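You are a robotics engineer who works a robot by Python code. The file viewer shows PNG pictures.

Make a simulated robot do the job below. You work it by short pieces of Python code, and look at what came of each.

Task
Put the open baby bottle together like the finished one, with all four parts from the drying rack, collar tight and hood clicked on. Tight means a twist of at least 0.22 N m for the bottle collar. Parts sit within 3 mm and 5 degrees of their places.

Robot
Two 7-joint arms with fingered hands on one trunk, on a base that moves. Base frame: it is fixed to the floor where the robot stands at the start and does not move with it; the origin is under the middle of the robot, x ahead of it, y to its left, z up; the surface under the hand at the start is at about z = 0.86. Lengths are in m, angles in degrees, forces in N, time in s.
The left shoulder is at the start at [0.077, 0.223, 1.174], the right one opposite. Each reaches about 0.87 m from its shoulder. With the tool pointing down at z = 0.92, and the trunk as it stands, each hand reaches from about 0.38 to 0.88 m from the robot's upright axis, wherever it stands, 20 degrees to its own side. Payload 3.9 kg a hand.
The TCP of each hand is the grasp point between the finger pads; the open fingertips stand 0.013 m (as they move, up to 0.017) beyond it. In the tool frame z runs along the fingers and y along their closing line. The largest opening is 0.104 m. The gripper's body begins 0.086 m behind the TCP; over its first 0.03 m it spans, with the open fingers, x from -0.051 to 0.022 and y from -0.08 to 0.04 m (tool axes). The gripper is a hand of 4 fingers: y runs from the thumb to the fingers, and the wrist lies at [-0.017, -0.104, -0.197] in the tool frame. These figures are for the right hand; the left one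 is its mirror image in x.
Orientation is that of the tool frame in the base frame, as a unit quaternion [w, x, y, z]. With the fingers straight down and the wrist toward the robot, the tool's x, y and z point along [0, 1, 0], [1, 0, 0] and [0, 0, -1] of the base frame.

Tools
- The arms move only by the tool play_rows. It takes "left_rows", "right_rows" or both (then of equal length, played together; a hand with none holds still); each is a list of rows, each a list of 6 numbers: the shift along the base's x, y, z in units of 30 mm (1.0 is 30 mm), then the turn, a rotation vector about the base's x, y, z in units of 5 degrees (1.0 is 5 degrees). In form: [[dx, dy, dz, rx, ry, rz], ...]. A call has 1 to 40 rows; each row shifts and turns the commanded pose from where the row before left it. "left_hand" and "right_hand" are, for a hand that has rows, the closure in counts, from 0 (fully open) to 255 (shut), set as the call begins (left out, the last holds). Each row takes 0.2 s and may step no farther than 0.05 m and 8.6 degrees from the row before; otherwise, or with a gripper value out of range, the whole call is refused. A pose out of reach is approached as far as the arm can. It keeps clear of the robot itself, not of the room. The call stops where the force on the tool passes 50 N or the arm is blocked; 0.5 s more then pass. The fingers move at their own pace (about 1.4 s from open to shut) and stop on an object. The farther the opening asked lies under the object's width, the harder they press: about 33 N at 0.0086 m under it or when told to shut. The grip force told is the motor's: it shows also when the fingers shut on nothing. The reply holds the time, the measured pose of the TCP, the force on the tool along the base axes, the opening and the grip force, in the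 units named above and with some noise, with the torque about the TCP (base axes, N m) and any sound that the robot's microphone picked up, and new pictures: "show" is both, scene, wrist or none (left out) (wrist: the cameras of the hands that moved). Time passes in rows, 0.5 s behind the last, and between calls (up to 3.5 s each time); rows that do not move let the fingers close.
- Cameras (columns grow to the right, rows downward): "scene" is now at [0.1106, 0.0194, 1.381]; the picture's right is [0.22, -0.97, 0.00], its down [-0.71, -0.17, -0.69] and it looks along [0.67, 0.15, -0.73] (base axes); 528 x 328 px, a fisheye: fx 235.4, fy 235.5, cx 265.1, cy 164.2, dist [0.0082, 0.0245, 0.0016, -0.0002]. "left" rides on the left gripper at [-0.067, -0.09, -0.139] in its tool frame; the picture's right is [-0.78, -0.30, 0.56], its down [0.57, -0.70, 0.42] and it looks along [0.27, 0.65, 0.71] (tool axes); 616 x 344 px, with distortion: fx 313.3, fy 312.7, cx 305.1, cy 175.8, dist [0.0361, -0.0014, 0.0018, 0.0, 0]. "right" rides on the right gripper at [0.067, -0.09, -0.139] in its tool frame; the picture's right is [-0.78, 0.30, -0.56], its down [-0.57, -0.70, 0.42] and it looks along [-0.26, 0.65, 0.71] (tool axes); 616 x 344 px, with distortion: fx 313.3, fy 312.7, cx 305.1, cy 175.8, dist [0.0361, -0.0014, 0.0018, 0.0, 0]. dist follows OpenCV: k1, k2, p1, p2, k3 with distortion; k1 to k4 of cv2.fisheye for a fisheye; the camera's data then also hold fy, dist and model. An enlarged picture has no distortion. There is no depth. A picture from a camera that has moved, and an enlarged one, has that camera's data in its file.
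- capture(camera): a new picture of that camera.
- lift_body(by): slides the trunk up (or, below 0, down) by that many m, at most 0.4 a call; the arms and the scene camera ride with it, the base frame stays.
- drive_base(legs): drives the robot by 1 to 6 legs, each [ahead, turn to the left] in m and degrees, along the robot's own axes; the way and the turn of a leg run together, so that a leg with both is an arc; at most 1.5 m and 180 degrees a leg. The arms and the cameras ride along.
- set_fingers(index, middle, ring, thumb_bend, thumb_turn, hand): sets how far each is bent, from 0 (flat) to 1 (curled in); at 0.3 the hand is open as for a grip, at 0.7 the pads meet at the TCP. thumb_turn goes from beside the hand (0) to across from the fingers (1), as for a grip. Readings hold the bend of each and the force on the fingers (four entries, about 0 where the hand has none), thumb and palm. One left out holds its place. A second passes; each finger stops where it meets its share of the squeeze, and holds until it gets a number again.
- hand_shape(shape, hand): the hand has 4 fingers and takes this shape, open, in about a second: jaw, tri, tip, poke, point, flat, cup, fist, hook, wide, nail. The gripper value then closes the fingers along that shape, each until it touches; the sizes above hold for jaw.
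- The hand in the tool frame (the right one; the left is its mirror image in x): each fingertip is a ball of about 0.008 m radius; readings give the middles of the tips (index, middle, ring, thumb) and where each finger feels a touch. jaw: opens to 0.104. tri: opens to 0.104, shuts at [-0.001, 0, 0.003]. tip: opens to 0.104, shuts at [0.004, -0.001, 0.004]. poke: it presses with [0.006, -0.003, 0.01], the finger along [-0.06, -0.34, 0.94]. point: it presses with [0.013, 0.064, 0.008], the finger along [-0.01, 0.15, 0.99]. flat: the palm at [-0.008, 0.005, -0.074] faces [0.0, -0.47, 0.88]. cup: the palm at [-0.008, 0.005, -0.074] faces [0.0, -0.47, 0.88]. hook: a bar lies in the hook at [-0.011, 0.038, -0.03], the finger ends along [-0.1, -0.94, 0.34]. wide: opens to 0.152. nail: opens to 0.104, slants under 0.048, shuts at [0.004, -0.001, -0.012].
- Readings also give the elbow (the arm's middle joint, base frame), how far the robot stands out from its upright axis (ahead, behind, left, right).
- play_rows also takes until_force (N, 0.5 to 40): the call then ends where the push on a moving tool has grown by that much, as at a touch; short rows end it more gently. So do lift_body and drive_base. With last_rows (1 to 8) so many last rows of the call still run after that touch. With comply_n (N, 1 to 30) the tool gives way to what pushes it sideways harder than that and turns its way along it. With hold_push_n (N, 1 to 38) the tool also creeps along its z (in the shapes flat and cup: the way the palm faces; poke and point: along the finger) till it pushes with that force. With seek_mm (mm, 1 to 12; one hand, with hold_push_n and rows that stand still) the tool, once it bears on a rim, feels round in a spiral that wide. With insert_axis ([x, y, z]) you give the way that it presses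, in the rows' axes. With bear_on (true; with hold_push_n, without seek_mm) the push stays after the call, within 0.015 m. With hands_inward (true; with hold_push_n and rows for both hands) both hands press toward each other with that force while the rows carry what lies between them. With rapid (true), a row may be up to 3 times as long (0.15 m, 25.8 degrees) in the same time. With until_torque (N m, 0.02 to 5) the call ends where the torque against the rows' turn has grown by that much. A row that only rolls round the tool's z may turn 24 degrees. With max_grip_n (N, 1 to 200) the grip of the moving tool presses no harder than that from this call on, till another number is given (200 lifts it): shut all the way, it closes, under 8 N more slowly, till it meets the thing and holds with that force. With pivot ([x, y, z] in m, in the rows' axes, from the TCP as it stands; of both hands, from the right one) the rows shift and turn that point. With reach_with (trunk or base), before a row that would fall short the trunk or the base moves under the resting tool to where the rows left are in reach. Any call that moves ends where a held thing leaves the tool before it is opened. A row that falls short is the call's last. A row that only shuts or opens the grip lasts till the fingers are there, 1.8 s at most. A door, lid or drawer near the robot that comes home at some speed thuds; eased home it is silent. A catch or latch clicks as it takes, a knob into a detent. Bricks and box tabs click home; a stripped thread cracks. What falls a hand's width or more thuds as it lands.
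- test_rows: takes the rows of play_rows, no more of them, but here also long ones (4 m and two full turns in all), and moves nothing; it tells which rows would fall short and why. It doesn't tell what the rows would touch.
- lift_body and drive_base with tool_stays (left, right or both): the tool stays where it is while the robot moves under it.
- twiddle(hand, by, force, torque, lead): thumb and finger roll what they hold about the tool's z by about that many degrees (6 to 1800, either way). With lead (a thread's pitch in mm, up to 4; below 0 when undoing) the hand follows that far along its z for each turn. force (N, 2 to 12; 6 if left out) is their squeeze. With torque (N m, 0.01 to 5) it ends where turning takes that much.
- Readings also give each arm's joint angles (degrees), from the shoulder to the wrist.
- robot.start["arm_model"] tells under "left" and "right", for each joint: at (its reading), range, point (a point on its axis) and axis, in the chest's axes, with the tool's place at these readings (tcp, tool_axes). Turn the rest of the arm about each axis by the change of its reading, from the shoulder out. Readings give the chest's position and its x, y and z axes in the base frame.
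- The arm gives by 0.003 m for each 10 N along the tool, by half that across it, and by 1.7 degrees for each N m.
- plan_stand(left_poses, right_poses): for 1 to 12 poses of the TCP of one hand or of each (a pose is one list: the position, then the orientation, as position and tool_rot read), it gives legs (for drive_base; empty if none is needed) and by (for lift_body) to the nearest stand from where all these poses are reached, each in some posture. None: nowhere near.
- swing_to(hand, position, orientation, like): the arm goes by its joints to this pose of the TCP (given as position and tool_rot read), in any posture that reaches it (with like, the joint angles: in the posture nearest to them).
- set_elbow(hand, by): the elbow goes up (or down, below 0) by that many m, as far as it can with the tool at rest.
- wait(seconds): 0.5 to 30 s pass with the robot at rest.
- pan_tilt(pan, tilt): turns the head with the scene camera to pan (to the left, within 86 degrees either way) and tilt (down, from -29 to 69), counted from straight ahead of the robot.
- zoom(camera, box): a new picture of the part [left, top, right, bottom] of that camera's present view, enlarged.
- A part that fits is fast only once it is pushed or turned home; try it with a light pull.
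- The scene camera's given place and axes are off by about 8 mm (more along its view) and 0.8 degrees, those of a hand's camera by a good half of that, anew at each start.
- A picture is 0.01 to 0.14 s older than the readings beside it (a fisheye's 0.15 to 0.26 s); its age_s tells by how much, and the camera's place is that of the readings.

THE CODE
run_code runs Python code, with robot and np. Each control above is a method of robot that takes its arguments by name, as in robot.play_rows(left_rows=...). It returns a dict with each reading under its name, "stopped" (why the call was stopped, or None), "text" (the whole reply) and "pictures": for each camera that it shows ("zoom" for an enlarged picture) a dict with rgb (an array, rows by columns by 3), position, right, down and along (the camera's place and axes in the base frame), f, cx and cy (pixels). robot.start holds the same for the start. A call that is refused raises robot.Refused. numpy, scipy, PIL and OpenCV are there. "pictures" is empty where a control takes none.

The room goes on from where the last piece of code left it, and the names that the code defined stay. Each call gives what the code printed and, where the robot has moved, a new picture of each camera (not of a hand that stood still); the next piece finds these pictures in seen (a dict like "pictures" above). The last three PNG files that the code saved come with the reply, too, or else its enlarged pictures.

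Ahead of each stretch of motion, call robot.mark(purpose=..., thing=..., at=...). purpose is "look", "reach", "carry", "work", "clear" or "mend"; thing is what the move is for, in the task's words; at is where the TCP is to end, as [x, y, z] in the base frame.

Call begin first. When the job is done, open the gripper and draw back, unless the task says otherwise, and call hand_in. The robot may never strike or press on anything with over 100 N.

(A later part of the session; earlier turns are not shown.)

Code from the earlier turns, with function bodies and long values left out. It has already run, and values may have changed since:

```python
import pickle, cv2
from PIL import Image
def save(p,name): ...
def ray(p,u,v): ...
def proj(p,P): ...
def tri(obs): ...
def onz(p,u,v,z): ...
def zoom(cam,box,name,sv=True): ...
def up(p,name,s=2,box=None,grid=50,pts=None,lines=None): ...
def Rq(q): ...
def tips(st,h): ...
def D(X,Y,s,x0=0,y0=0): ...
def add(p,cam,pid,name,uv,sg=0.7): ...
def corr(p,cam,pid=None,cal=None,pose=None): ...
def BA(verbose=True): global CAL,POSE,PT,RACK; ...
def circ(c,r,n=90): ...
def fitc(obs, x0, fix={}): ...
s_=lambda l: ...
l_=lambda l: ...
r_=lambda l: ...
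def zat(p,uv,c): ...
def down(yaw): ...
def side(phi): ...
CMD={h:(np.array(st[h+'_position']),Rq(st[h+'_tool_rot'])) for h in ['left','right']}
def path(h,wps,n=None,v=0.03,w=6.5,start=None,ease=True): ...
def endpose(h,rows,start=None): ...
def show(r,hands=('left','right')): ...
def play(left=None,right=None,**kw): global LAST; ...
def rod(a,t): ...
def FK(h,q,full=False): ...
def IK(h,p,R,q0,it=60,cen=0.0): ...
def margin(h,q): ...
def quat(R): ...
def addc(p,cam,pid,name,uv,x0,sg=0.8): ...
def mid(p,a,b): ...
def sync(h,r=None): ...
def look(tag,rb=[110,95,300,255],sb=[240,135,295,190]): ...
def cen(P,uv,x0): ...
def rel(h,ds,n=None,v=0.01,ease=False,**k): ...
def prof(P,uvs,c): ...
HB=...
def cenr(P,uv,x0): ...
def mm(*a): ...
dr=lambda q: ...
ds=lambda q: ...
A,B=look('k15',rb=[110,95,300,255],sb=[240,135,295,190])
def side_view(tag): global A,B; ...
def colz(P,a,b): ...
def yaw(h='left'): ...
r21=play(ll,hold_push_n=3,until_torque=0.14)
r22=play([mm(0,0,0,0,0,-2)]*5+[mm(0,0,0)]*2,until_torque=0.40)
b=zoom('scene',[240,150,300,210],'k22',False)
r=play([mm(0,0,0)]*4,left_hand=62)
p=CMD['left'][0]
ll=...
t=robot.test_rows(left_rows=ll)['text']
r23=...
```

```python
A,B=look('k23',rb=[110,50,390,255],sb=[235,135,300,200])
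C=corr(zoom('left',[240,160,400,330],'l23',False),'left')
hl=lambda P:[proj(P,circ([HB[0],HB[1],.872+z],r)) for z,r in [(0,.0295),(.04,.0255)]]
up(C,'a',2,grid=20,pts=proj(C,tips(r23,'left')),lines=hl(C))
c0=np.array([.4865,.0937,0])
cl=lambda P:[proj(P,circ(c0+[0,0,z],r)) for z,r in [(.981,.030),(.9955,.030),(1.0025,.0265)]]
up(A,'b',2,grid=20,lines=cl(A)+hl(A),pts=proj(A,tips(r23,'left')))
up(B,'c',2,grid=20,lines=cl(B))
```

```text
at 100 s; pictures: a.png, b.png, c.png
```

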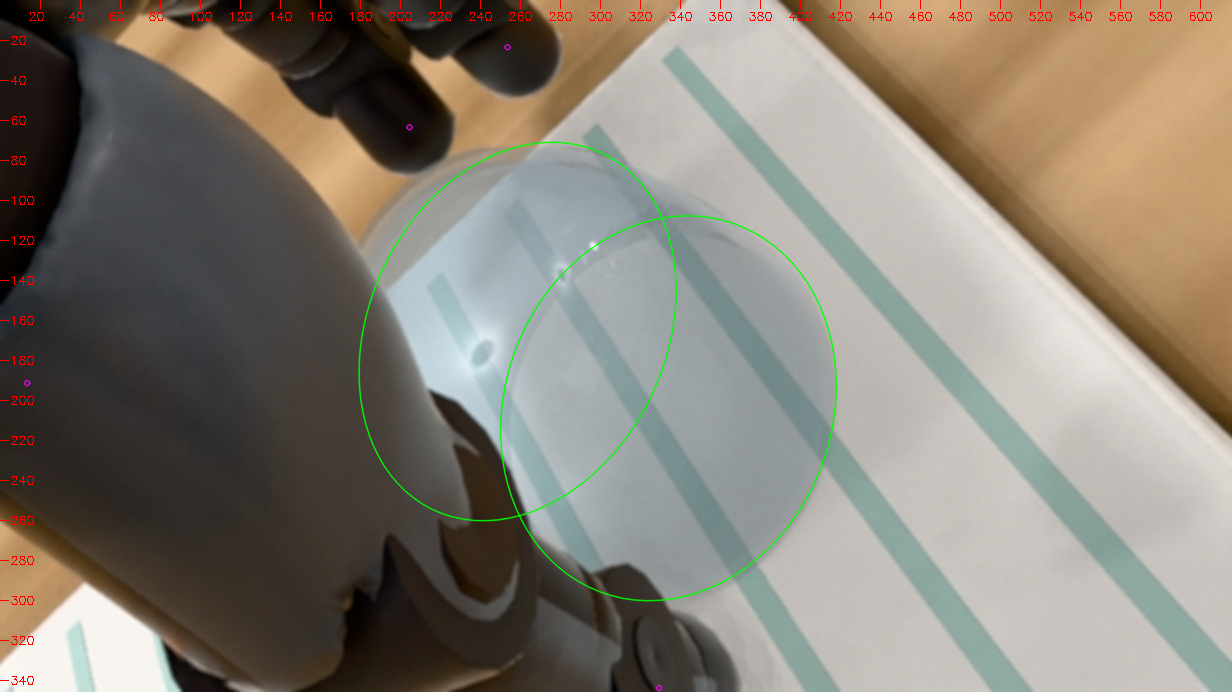

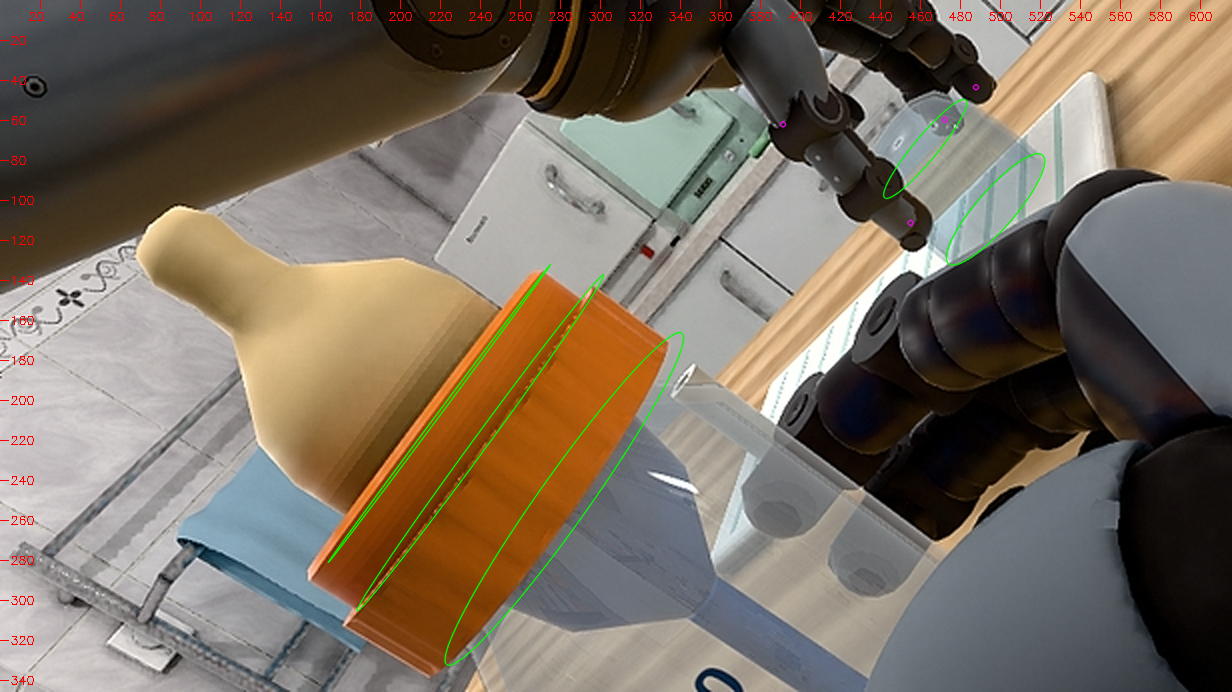

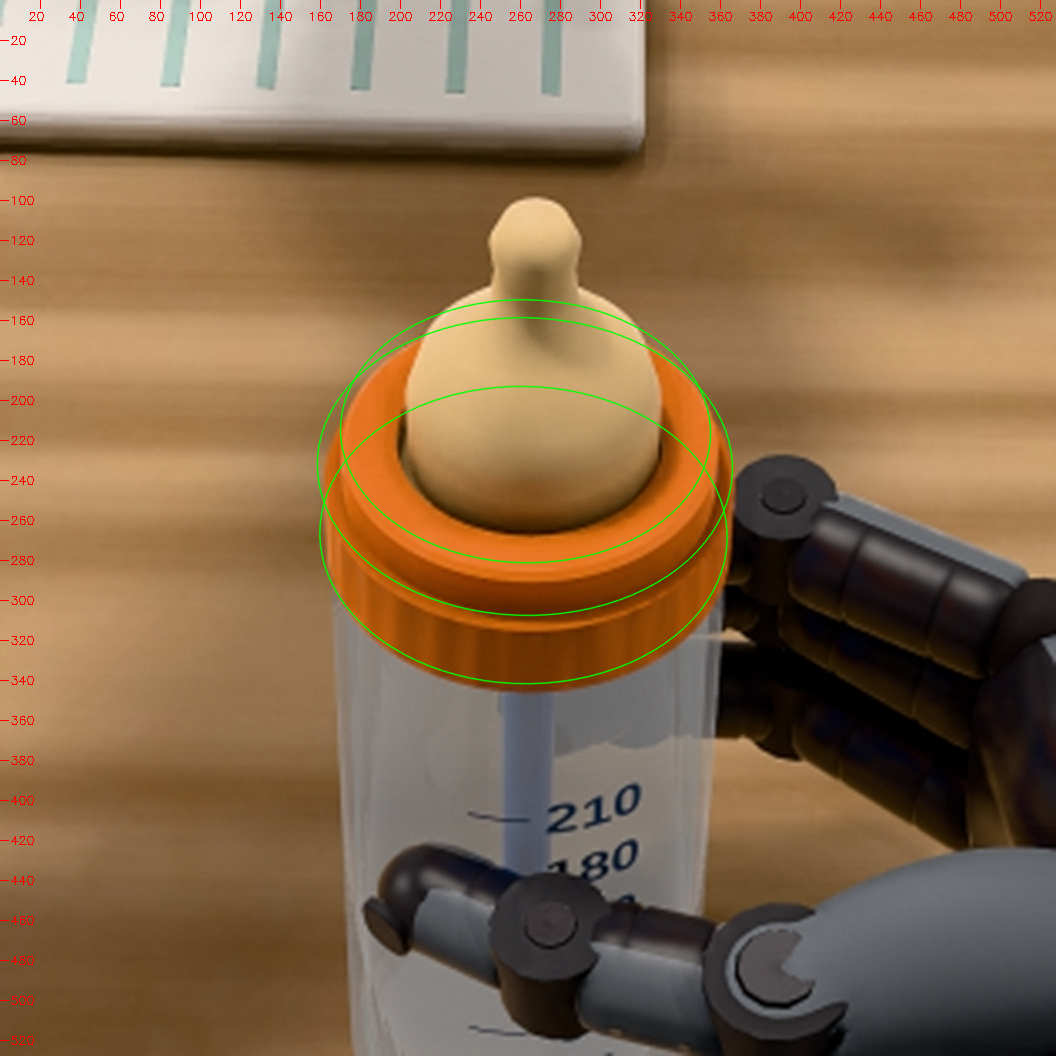

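```python
ST,e=tri([(B,*cenr(B,l_([(324,482),(735,485),(530,632),(400,600),(660,597)]),[.484,.093,.9955,.030])),(A,*mid(A,D(343,621,2),D(594,284,2)))]);print('collar step',ST,e)
sync('left');p=CMD['left'][0]
r=play(path('left',[([0.784,0.1882,0.897],None)],n=4),left_hand=75)
r=play([mm(0,0,0)]*5,left_hand=255,max_grip_n=18)
if 0.042<r['left_opening']<0.062 and r['left_grasp_force']>8:
    robot.mark(purpose='carry',thing='hood',at=[float(ST[0]),float(ST[1]),1.02])
    sync('left');p=CMD['left'][0];hz=p[2]-0.872
    ll=path('left',[(p+[0,0,0.04],None),([0.70,0.162,1.04],down(-10)),([ST[0]+0.03,ST[1]+0.01,1.098],down(-38)),([ST[0],ST[1],1.083],down(-42)),([ST[0],ST[1],1.013+hz],None)],v=0.026)
    t=robot.test_rows(left_rows=ll)['text'];print(len(ll),t)
    if 'every row' in t:
        r24=play(ll)
        A,B=look('k24',rb=[90,70,290,260],sb=[238,130,298,190])
        pl=np.array(r24['left_position']);c=pl-[0,0,hz];print(c)
        for P,n in((A,'a'),(B,'b')): up(P,n,2,grid=20,lines=[(proj(P,circ(c,.0295)),(255,255,0))])
```

```text
collar step [0.4833 0.0924 0.9959] [0.0, 0.0]
t 101.2 stopped None
left p [0.7835, 0.1876, 0.8986] cmd [0.784  0.1882 0.897 ] roterr [ 0.  -0.  -0.2] F [0.3, -0.4, 0.3] T [-0.02, -0.01, 0.02] open 0.0727 grip 0.0 ff [0.0, 0.0, 0.0, 0.1, 0.1, 0.0]
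   tips [[-0.0114, 0.0452, 0.0036], [0.0111, 0.0435, 0.0042], [0.0306, -0.0068, -0.0545], [-0.0008, -0.0461, 0.0023]] q [88.4, 35.8, -110.7, 54.0, 88.2, -33.7, 47.9] elbow [0.3706, 0.285, 1.1957]
  > right_touch: [[0.0095, 0.0246, 0.0029], [-0.01, 0.0254, 0.0028], [-0.0323, 0.0245, -0.0017], [0.0006, -0.0314, 0.0003]]
  > left joints allow a turn about the tool's z of: [10.0, -50.0]
t 104.1 stopped None
left p [0.7823, 0.1884, 0.8984] cmd [0.784  0.1882 0.897 ] roterr [ 0.1 -0.1 -0.2] F [0.1, 1.0, 2.9] T [0.02, 0.06, -0.03] open 0.048 grip 17.9 ff [9.2, 9.0, 0.0, 0.0, 17.4, 0.1]
   tips [[-0.0098, 0.0309, 0.0037], [0.0108, 0.0321, 0.0029], [0.0307, -0.0057, -0.0635], [-0.0005, -0.0351, 0.0027]] q [88.4, 35.9, -110.7, 54.2, 88.1, -33.7, 48.1] elbow [0.3747, 0.2878, 1.194]
  > left_mean force: [0.09, 0.01, 0.4]
  > left_touch: [[-0.0071, 0.0273, 0.004], [0.0086, 0.027, 0.0039], -, [-0.0001, -0.0288, 0.0045]]
  > right_mean force: [-0.1, -0.02, -0.64]
  > right_touch: [[0.0108, 0.025, 0.003], [-0.0114, 0.0251, 0.0029], [-0.0315, 0.0252, -0.0012], [-0.0001, -0.0315, 0.0001]]
  > left joints allow a turn about the tool's z of: [10.0, -50.0]
22 every row is in reach
left fingertips at the last pose, as now bent (base frame): [[0.501, 0.064, 1.033], [0.515, 0.079, 1.033], [0.501, 0.117, 1.101], [0.458, 0.115, 1.035]]
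t 109.7 stopped None
left p [0.4844, 0.0932, 1.0372] cmd [0.4833 0.0924 1.0394] roterr [0.  0.3 0.1] F [0.1, -0.5, 0.6] T [0.03, 0.01, -0.01] open 0.0479 grip 17.8 ff [9.3, 8.8, 0.0, 0.0, 17.2, 0.0]
   tips [[-0.0098, 0.0309, 0.0037], [0.0103, 0.031, 0.0035], [0.0307, -0.0057, -0.0635], [-0.0005, -0.0351, 0.0027]] q [113.2, 82.4, -110.0, 134.9, 82.0, -36.7, 38.6] elbow [0.2273, 0.44, 1.3194]
  > left_touch: [[-0.0066, 0.0259, 0.0048], [0.0096, 0.0271, 0.0039], -, [-0.0001, -0.0292, 0.0043]]
  > right_touch: [[0.0106, 0.0247, 0.0027], [-0.0114, 0.025, 0.0025], [-0.0313, 0.0258, -0.0011], [-0.0009, -0.0311, -0.0001]]
  > left joints allow a turn about the tool's z of: [210.0, -170.0]
[0.4844 0.0932 1.0108]
at 110 s; pictures: scene, left, a.png, b.png
```

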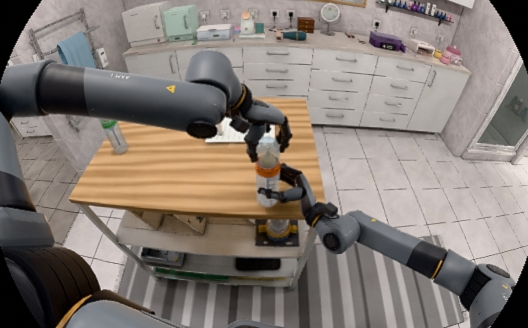

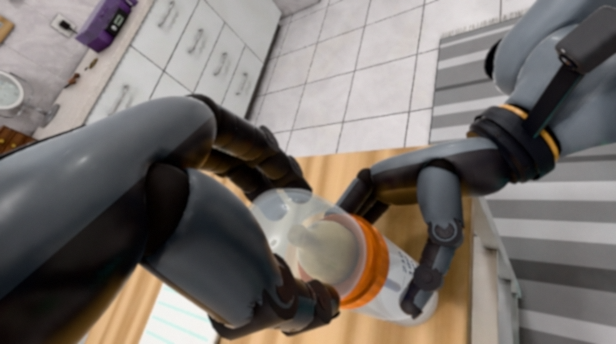

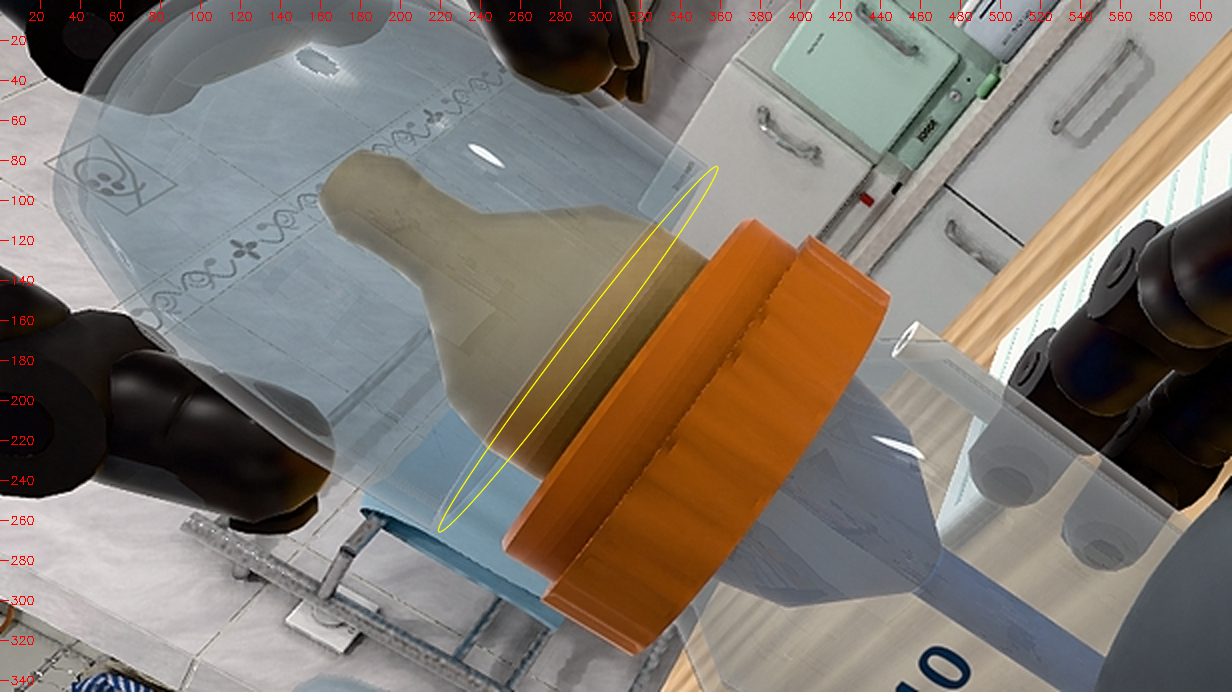

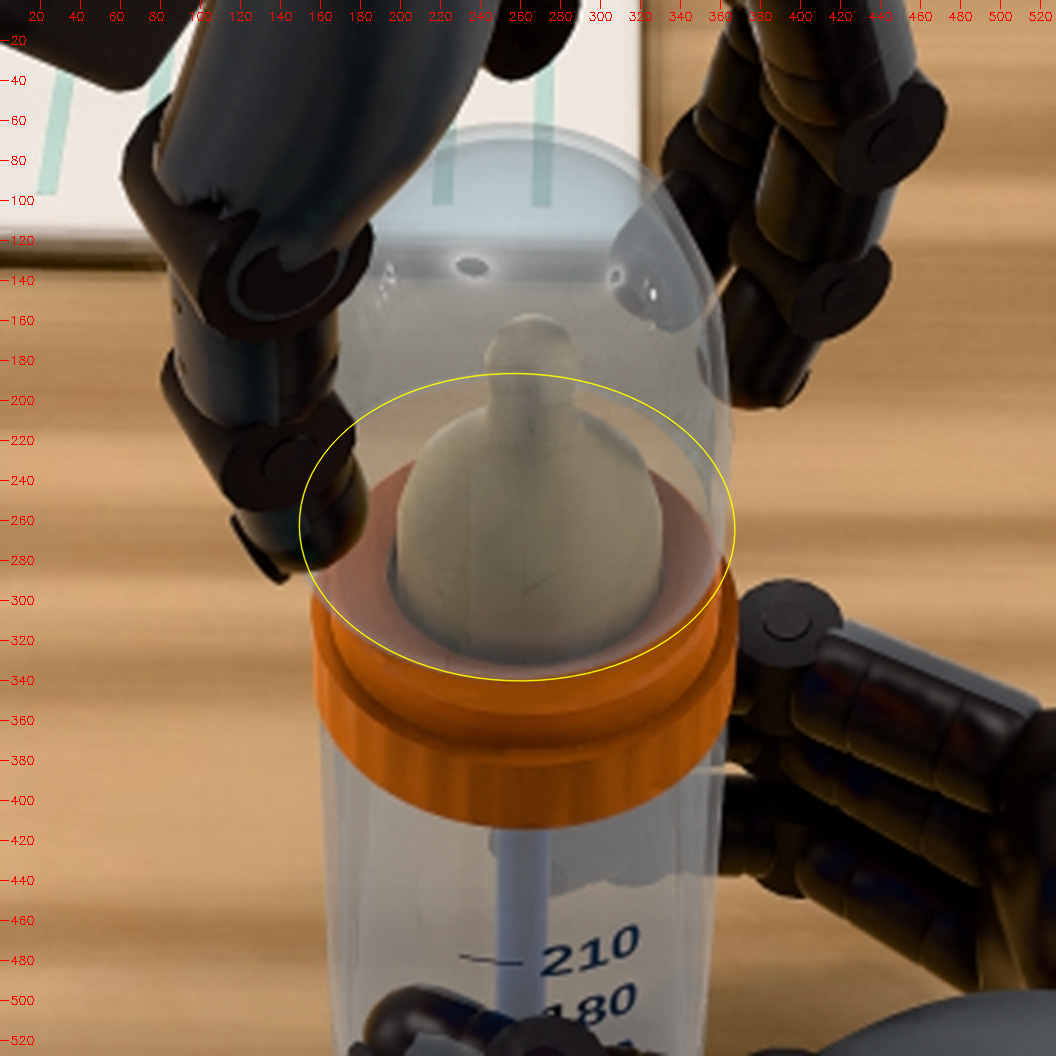

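```python
ST2,e=tri([(B,*cenr(B,l_([(311,610),(740,612),(530,765),(400,735),(660,729)]),[.484,.093,.9955,.030])),(A,*mid(A,D(541,599,2),D(810,236,2)))]);print('collar step',ST2,e)
im=up(A,None,4,box=[190,60,380,290],grid=10);im2=up(B,None,4,box=[140,180,380,410],grid=10)
f=lambda im:cv2.createCLAHE(3,(4,4)).apply(cv2.cvtColor(im,cv2.COLOR_RGB2GRAY))
Image.fromarray(np.hstack([f(im),f(im2)])).save('a.png')
```

```text
collar step [0.4834 0.0918 0.9959] [0.4, 0.4]
at 110 s; pictures: a.png
```

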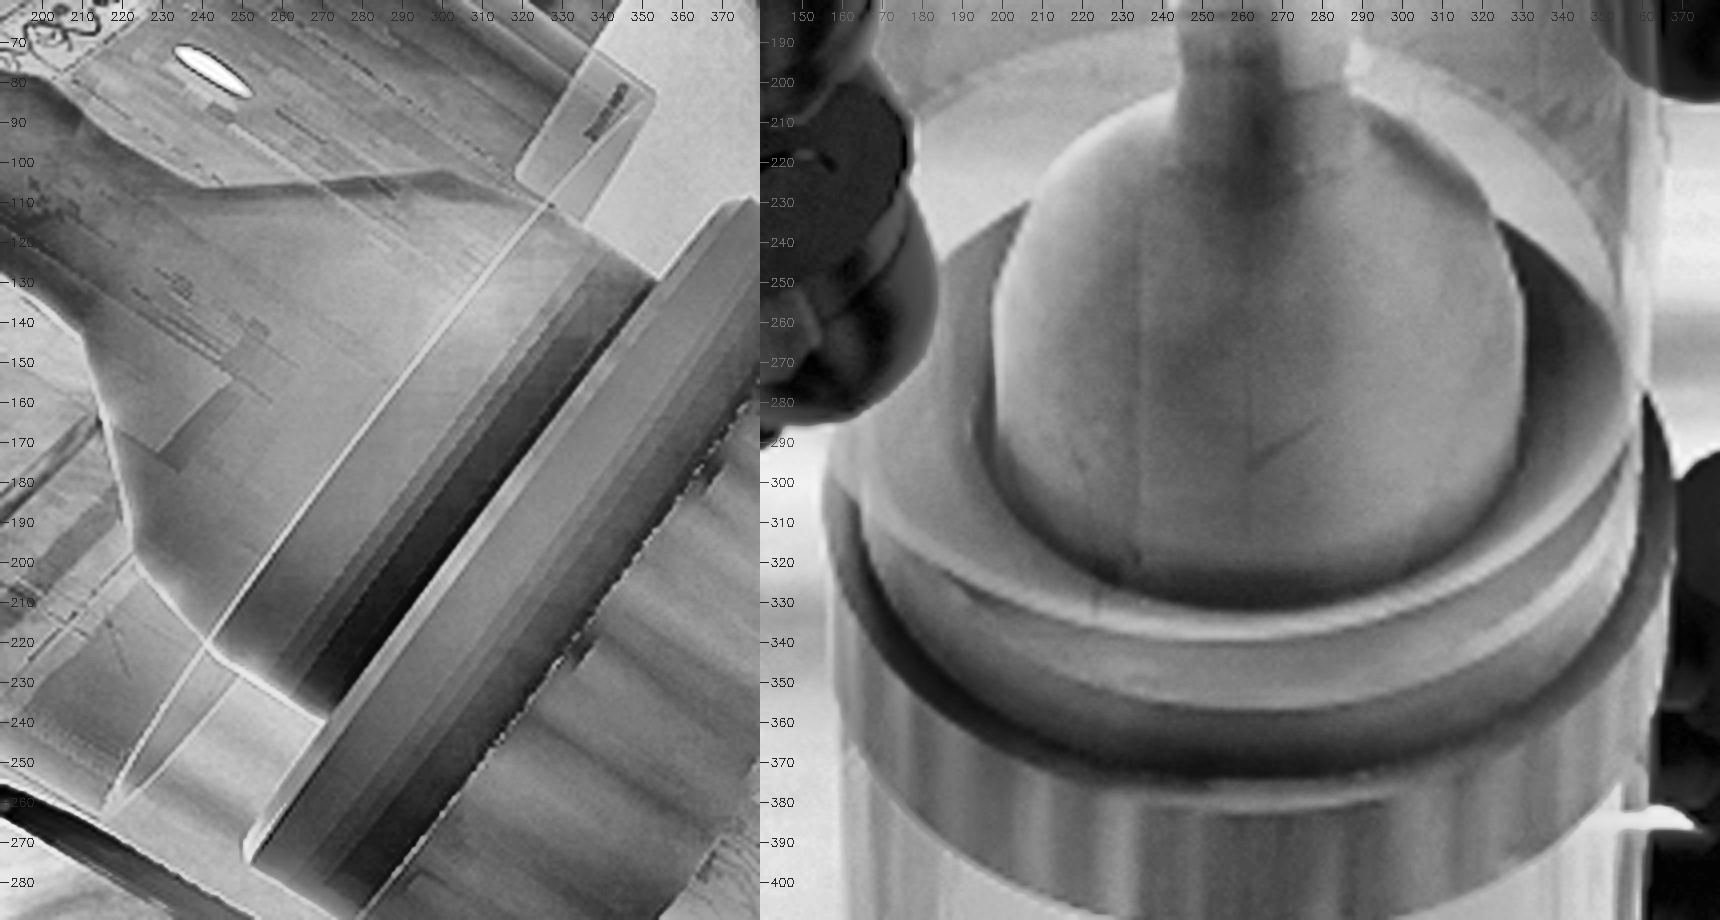

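```python
hb,e=tri([(B,*cenr(B,[D(q[0]-760,q[1],4,140,180) for q in [(1255,640),(1650,345),(900,545),(1550,535),(1040,612),(1440,603)]],[.484,.093,1.011,.029])),(A,*mid(A,D(103,822,4,190,60),D(657,92,4,190,60)))]);print('hood base',hb,e)
d=(ST2-hb)*1000;print(d);assert np.abs(d[:2]).max()<4
sync('left')
ll=[mm(d[0]*.6,d[1]*.6,-2),mm(d[0]*.4,d[1]*.4,-3),mm(0,0,-2)]+[mm(0,0,-1.5)]*6
r25=play(ll,until_force=4.0)
side_view('k25')
```

```text
hood base [0.4835 0.0937 1.0116] [0.6, 0.6]
[ -0.0411  -1.8091 -15.709 ]
t 111.7 stopped stopped in row 7 (left hand): the force on the tool changed by as much as was asked; the commanded pose now lies on the row's line, as far along as the tool got
left p [0.4848, 0.0906, 1.0297] cmd [0.4844 0.0914 1.0212] roterr [ 0.1  0.  -0. ] F [0.7, 0.2, 1.3] T [-0.01, 0.06, -0.02] open 0.0479 grip 17.7 ff [9.3, 8.9, 0.0, 0.0, 17.4, 0.1]
   tips [[-0.0098, 0.0309, 0.0037], [0.0103, 0.031, 0.0035], [0.0307, -0.0057, -0.0635], [-0.0005, -0.0351, 0.0027]] q [111.8, 81.4, -110.2, 134.8, 79.4, -36.0, 40.5] elbow [0.2322, 0.4362, 1.3189]
  > left_touch: [[-0.0081, 0.0266, 0.0045], [0.0092, 0.0266, 0.004], -, [0.0005, -0.0289, 0.0041]]
  > right_touch: [[0.0094, 0.0253, 0.0028], [-0.0113, 0.0244, 0.0028], [-0.0322, 0.0246, -0.0003], [0.0, -0.0302, 0.0004]]
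  > left joints allow a turn about the tool's z of: [210.0, -170.0]
  > stopped in row 7 (left hand): the force on the tool changed by as much as was asked; the commanded pose now lies on the row's line, as far along as the tool got
at 112 s; pictures: scene, left, a.png
```

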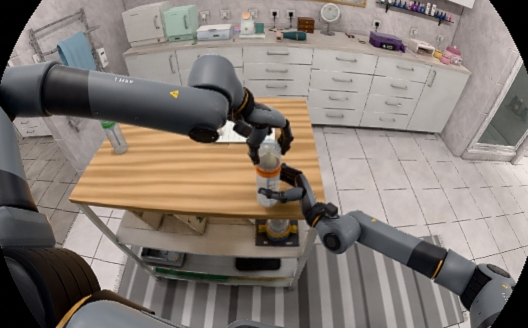

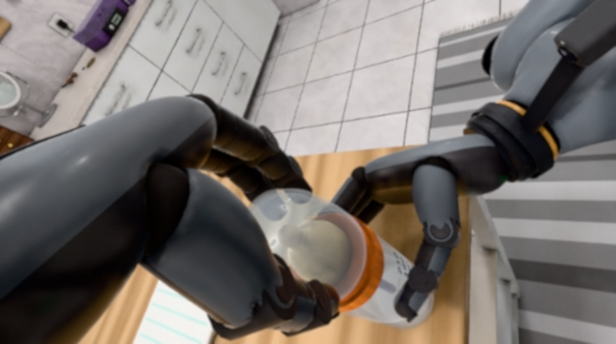

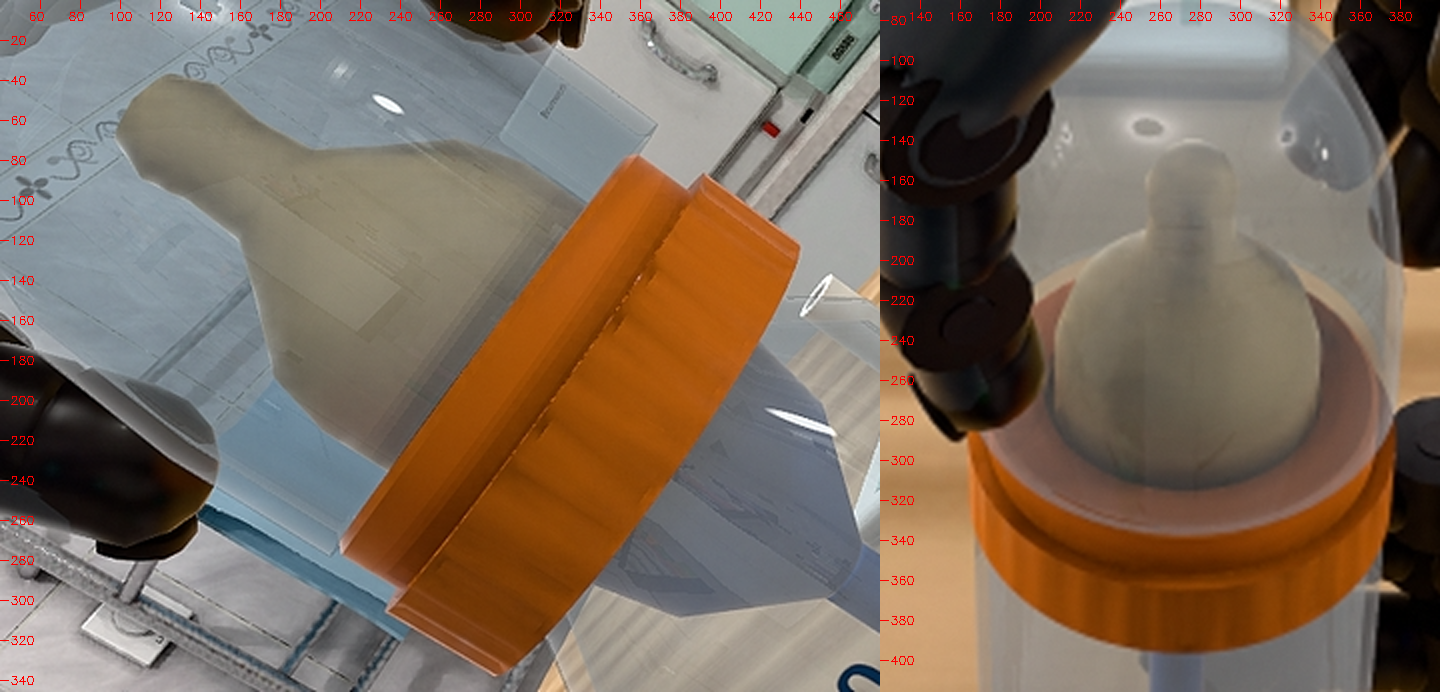

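```python
robot.mark(purpose='work',thing='hood: seat and click on',at=[0.483,0.092,1.02])
sync('left')
r26=play([mm(-.7,.3,0),mm(-.7,.3,0),mm(-.2,.1,0)]+[mm(0,0,0)]*4,hold_push_n=3)
side_view('k26')
```

```text
t 113.6 stopped None
left p [0.483, 0.0899, 1.0236] cmd [0.4832 0.0913 1.0297] roterr [-0.2 -0.1  0. ] F [-0.4, -0.8, 2.4] T [-0.01, 0.01, -0.02] open 0.0479 grip 17.6 ff [9.5, 8.9, 0.0, 0.0, 17.5, 0.0]
   tips [[-0.0098, 0.0309, 0.0037], [0.0103, 0.031, 0.0035], [0.0307, -0.0057, -0.0635], [-0.0005, -0.0351, 0.0027]] q [110.9, 81.5, -110.6, 135.2, 77.2, -35.5, 41.7] elbow [0.2293, 0.4387, 1.3179]
  > left_mean force: [-0.08, -0.46, 1.29]
  > left_touch: [[-0.0075, 0.0267, 0.0041], [0.009, 0.0264, 0.0045], -, [0.0003, -0.0285, 0.0043]]
  > right_mean force: [0.06, 0.3, -1.32]
  > right_touch: [[0.0102, 0.0252, 0.003], [-0.0104, 0.025, 0.0033], [-0.0326, 0.0247, -0.0012], [0.0001, -0.0315, 0.0013]]
  > left joints allow a turn about the tool's z of: [210.0, -170.0]
at 114 s; pictures: scene, left, a.png
```

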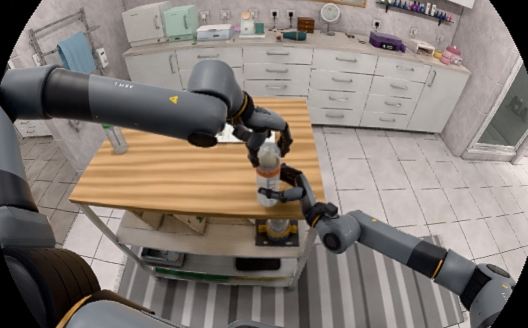

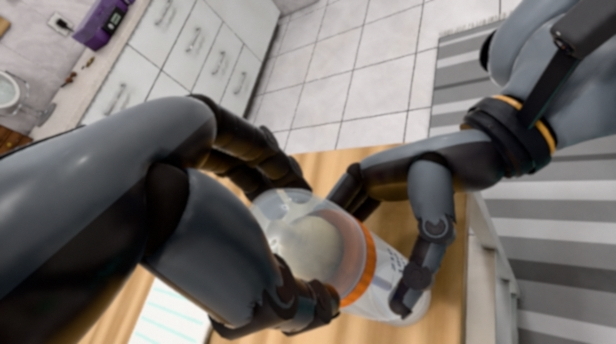

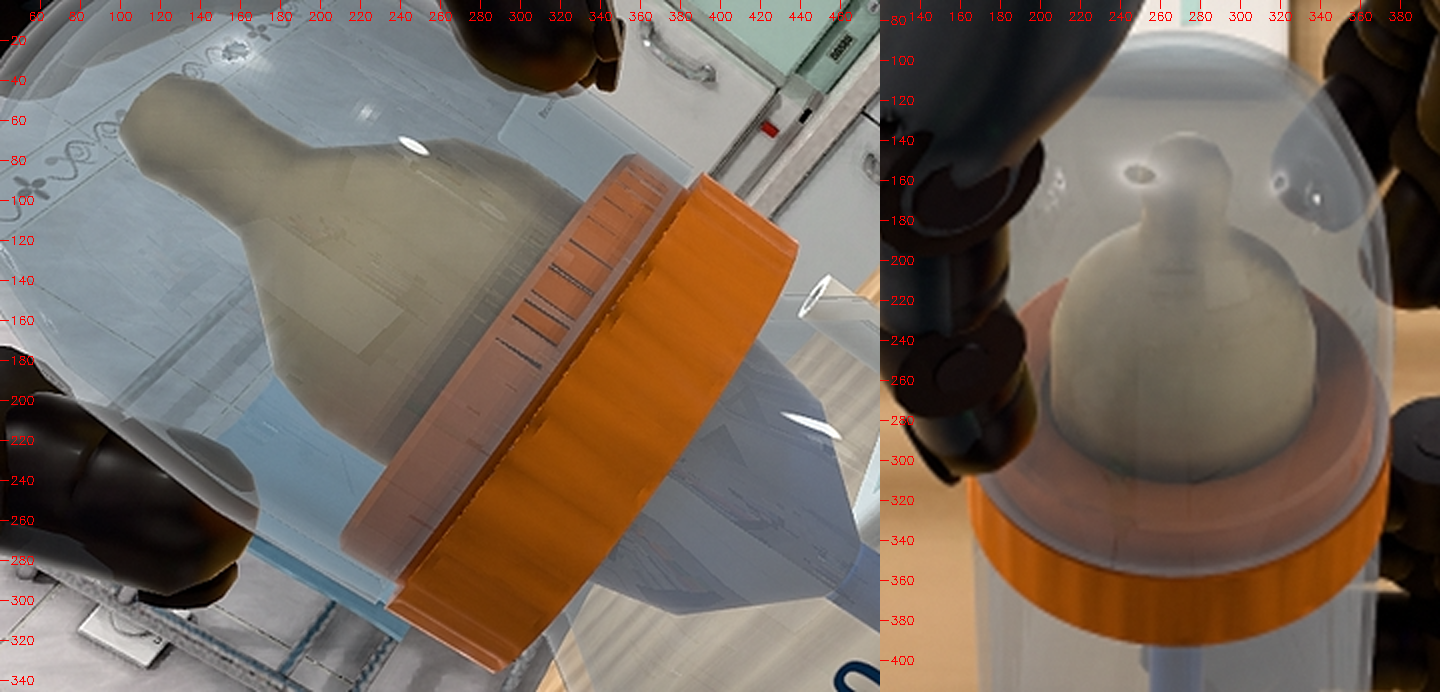

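```python
sync('left')
r27=play([mm(0,.3,0)]+[mm(0,0,0)]*7,hold_push_n=18,max_grip_n=25)
side_view('k27')
```

```text
t 115.7 stopped None
left p [0.483, 0.089, 1.0211] cmd [0.483  0.0902 1.0236] roterr [-0.  -0.5  0. ] F [-1.1, 1.0, 18.0] T [0.03, 0.1, 0.04] open 0.0453 grip 25.7 ff [13.8, 12.7, 0.0, 0.0, 27.4, 0.0]
   tips [[-0.0099, 0.0306, 0.004], [0.0103, 0.031, 0.0035], [0.0307, -0.0057, -0.0635], [0.0004, -0.0341, 0.0032]] q [110.1, 81.4, -110.6, 135.3, 75.4, -35.0, 42.7] elbow [0.2352, 0.4416, 1.3158]
  > left_mean force: [-1.61, 0.12, 16.73]
  > left_touch: [[-0.0063, 0.026, 0.0032], [0.009, 0.0274, 0.0034], -, [-0.0004, -0.0289, 0.0032]]
  > right_mean force: [2.24, -0.23, -4.27]
  > right_touch: [[0.0098, 0.025, 0.0035], [-0.0108, 0.0246, 0.003], [-0.0322, 0.0261, -0.0014], [0.0, -0.0295, 0.0002]]
  > left joints allow a turn about the tool's z of: [210.0, -170.0]
  > heard: snap
at 116 s; pictures: scene, a.png
```

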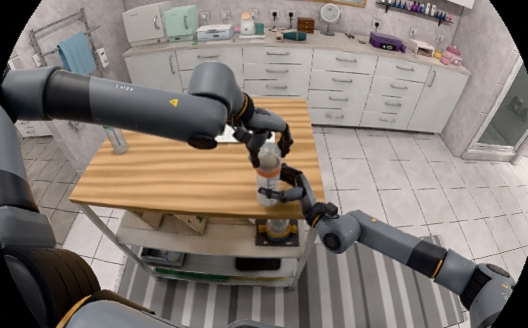

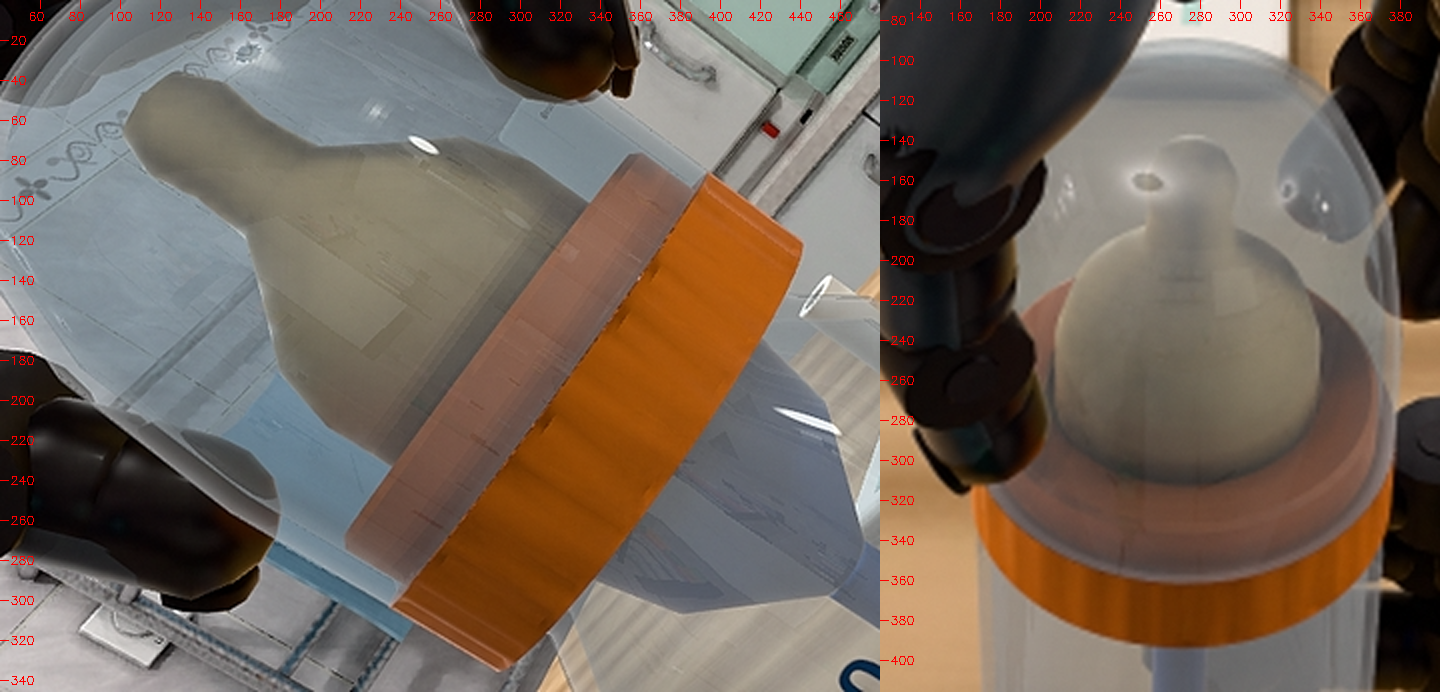

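```python
robot.mark(purpose='work',thing='hood: light pull to check',at=[0.483,0.090,1.023])
r=play([mm(0,0,1.5),mm(0,0,1.5),mm(0,0,1.2),mm(0,0,0),mm(0,0,0)])
fz=r['left_contact_force'][2];print(fz)
dz=float(np.clip(max(fz,0)*0.3+1.5,0,3.5)) if fz>-1.5 else 0
if dz: r=play([mm(0,0,dz/3)]*3+[mm(0,0,0)]*3)
side_view('k28')
```

```text
t 117.2 stopped None
left p [0.4835, 0.0895, 1.0215] cmd [0.483  0.089  1.0253] roterr [ 0.2  0.2 -0.2] F [-1.1, -1.5, 10.4] T [-0.03, 0.0, -0.03] open 0.0451 grip 24.8 ff [14.4, 12.8, 0.1, 0.0, 25.2, 0.0]
   tips [[-0.0099, 0.0306, 0.004], [0.0103, 0.031, 0.0035], [0.0307, -0.0057, -0.0635], [0.0004, -0.0341, 0.0032]] q [110.0, 81.5, -110.1, 135.4, 75.9, -35.5, 42.3] elbow [0.2349, 0.44, 1.3119]
  > left_mean force: [-0.55, -1.21, 10.18]
  > left_touch: [[-0.0066, 0.0261, 0.0054], [0.0093, 0.0274, 0.0041], -, [-0.0002, -0.0289, 0.0034]]
  > right_mean force: [1.57, 0.68, -4.85]
  > right_touch: [[0.0097, 0.0249, 0.0027], [-0.0107, 0.0248, 0.0028], [-0.0315, 0.0246, 0.0], [0.0002, -0.031, 0.0008]]
  > left joints allow a turn about the tool's z of: [210.0, -170.0]
10.4
t 118.9 stopped None
left p [0.483, 0.0905, 1.0213] cmd [0.483  0.089  1.0288] roterr [ 0.3  0.4 -0.2] F [0.8, -1.2, 3.8] T [-0.05, -0.05, 0.01] open 0.0448 grip 24.8 ff [14.0, 12.7, 0.0, 0.0, 23.2, 0.0]
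   tips [[-0.0099, 0.0306, 0.004], [0.0103, 0.031, 0.0035], [0.0307, -0.0057, -0.0635], [0.0004, -0.0341, 0.0032]] q [110.1, 81.6, -110.0, 135.3, 76.6, -35.7, 41.8] elbow [0.2342, 0.4392, 1.3146]
  > left_mean force: [0.36, -0.99, 3.14]
  > left_touch: [[-0.0067, 0.0263, 0.0055], [0.0085, 0.0262, 0.0045], -, [0.0, -0.0287, 0.0035]]
  > right_mean force: [-0.53, 1.66, -3.63]
  > right_touch: [[0.0099, 0.0247, 0.0036], [-0.0118, 0.025, 0.0031], [-0.0316, 0.025, -0.0016], [-0.0004, -0.0315, 0.001]]
  > left joints allow a turn about the tool's z of: [210.0, -170.0]
at 119 s; pictures: scene, a.png
```

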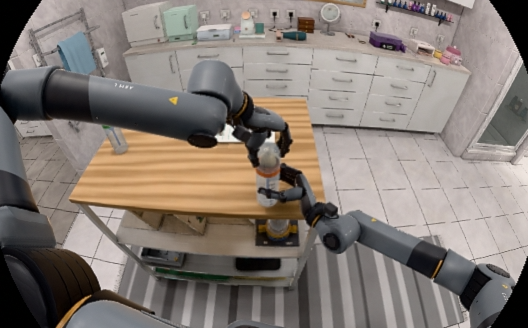

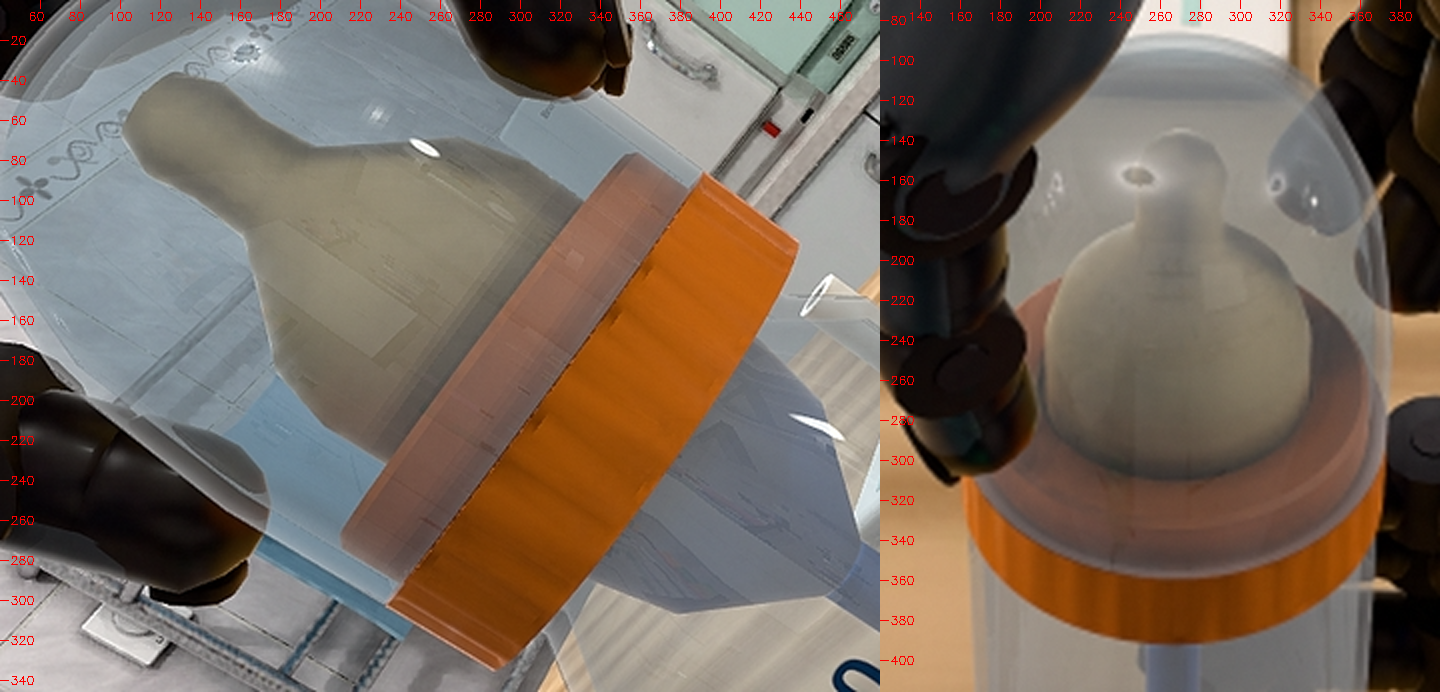

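```python
r=play([mm(0,0,1.1)]*3+[mm(0,0,0)]*3)
side_view('k29')
```

```text
t 120.6 stopped None
left p [0.4833, 0.0909, 1.0238] cmd [0.483  0.089  1.0321] roterr [ 0.3  0.4 -0.2] F [2.4, -1.8, 0.2] T [-0.13, -0.08, -0.03] open 0.0441 grip 24.9 ff [14.2, 12.8, 0.1, 0.0, 22.1, 0.1]
   tips [[-0.0099, 0.0306, 0.004], [0.0103, 0.031, 0.0035], [0.0307, -0.0057, -0.0635], [0.0004, -0.0341, 0.0032]] q [110.2, 81.7, -109.9, 135.4, 76.9, -35.8, 41.6] elbow [0.2321, 0.44, 1.3146]
  > left_mean force: [1.53, -1.65, 0.24]
  > left_touch: [[-0.0068, 0.0268, 0.005], [0.0087, 0.0266, 0.0038], -, [0.0003, -0.0289, 0.0033]]
  > right_mean force: [-1.45, 1.69, -1.45]
  > right_touch: [[0.0102, 0.0252, 0.0033], [-0.0118, 0.0243, 0.0023], [-0.0322, 0.0251, -0.0009], [0.0001, -0.0313, 0.0009]]
  > left joints allow a turn about the tool's z of: [210.0, -170.0]
at 121 s; pictures: scene, a.png
```

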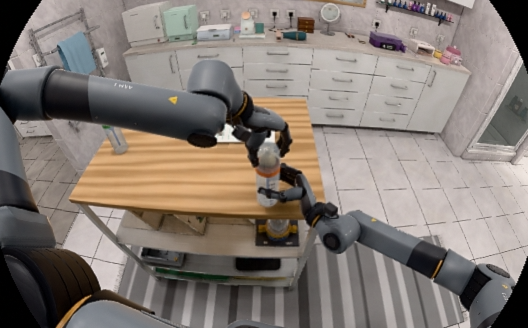

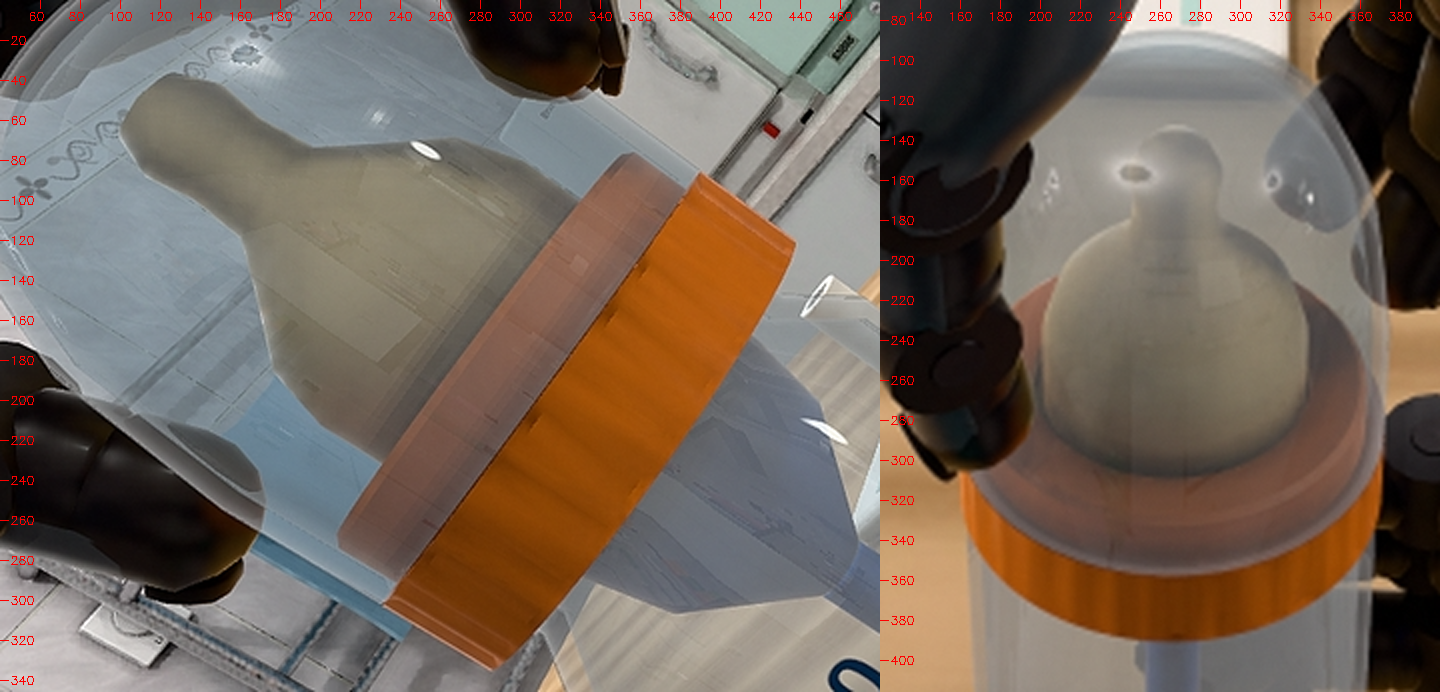

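```python
r=play([mm(0,0,1.25)]*2+[mm(0,0,0)]*3)
print(r['right_position'])
side_view('k30')
```

```text
t 122.1 stopped None
left p [0.4823, 0.0912, 1.0247] cmd [0.483  0.089  1.0346] roterr [ 0.4  0.3 -0.2] F [2.5, -1.5, -2.4] T [-0.13, -0.15, 0.01] open 0.0443 grip 25.1 ff [13.7, 13.0, 0.0, 0.0, 21.3, 0.0]
   tips [[-0.0101, 0.0307, 0.0041], [0.0103, 0.031, 0.0035], [0.0307, -0.0057, -0.0635], [0.0004, -0.0341, 0.0032]] q [110.3, 82.0, -109.7, 135.5, 77.2, -36.0, 41.4] elbow [0.2334, 0.4418, 1.3118]
  > left_mean force: [1.99, -1.84, -2.78]
  > left_touch: [[-0.0065, 0.0266, 0.0046], [0.0091, 0.0272, 0.0047], -, [0.0001, -0.0294, 0.0031]]
  > right_mean force: [-2.45, 2.08, 1.68]
  > right_touch: [[0.0102, 0.0245, 0.0039], [-0.0108, 0.0234, 0.0015], [-0.0325, 0.0247, -0.0013], [-0.0003, -0.0312, 0.001]]
  > left joints allow a turn about the tool's z of: [210.0, -170.0]
[0.4842, 0.0952, 0.937]
at 122 s; pictures: scene, a.png
```

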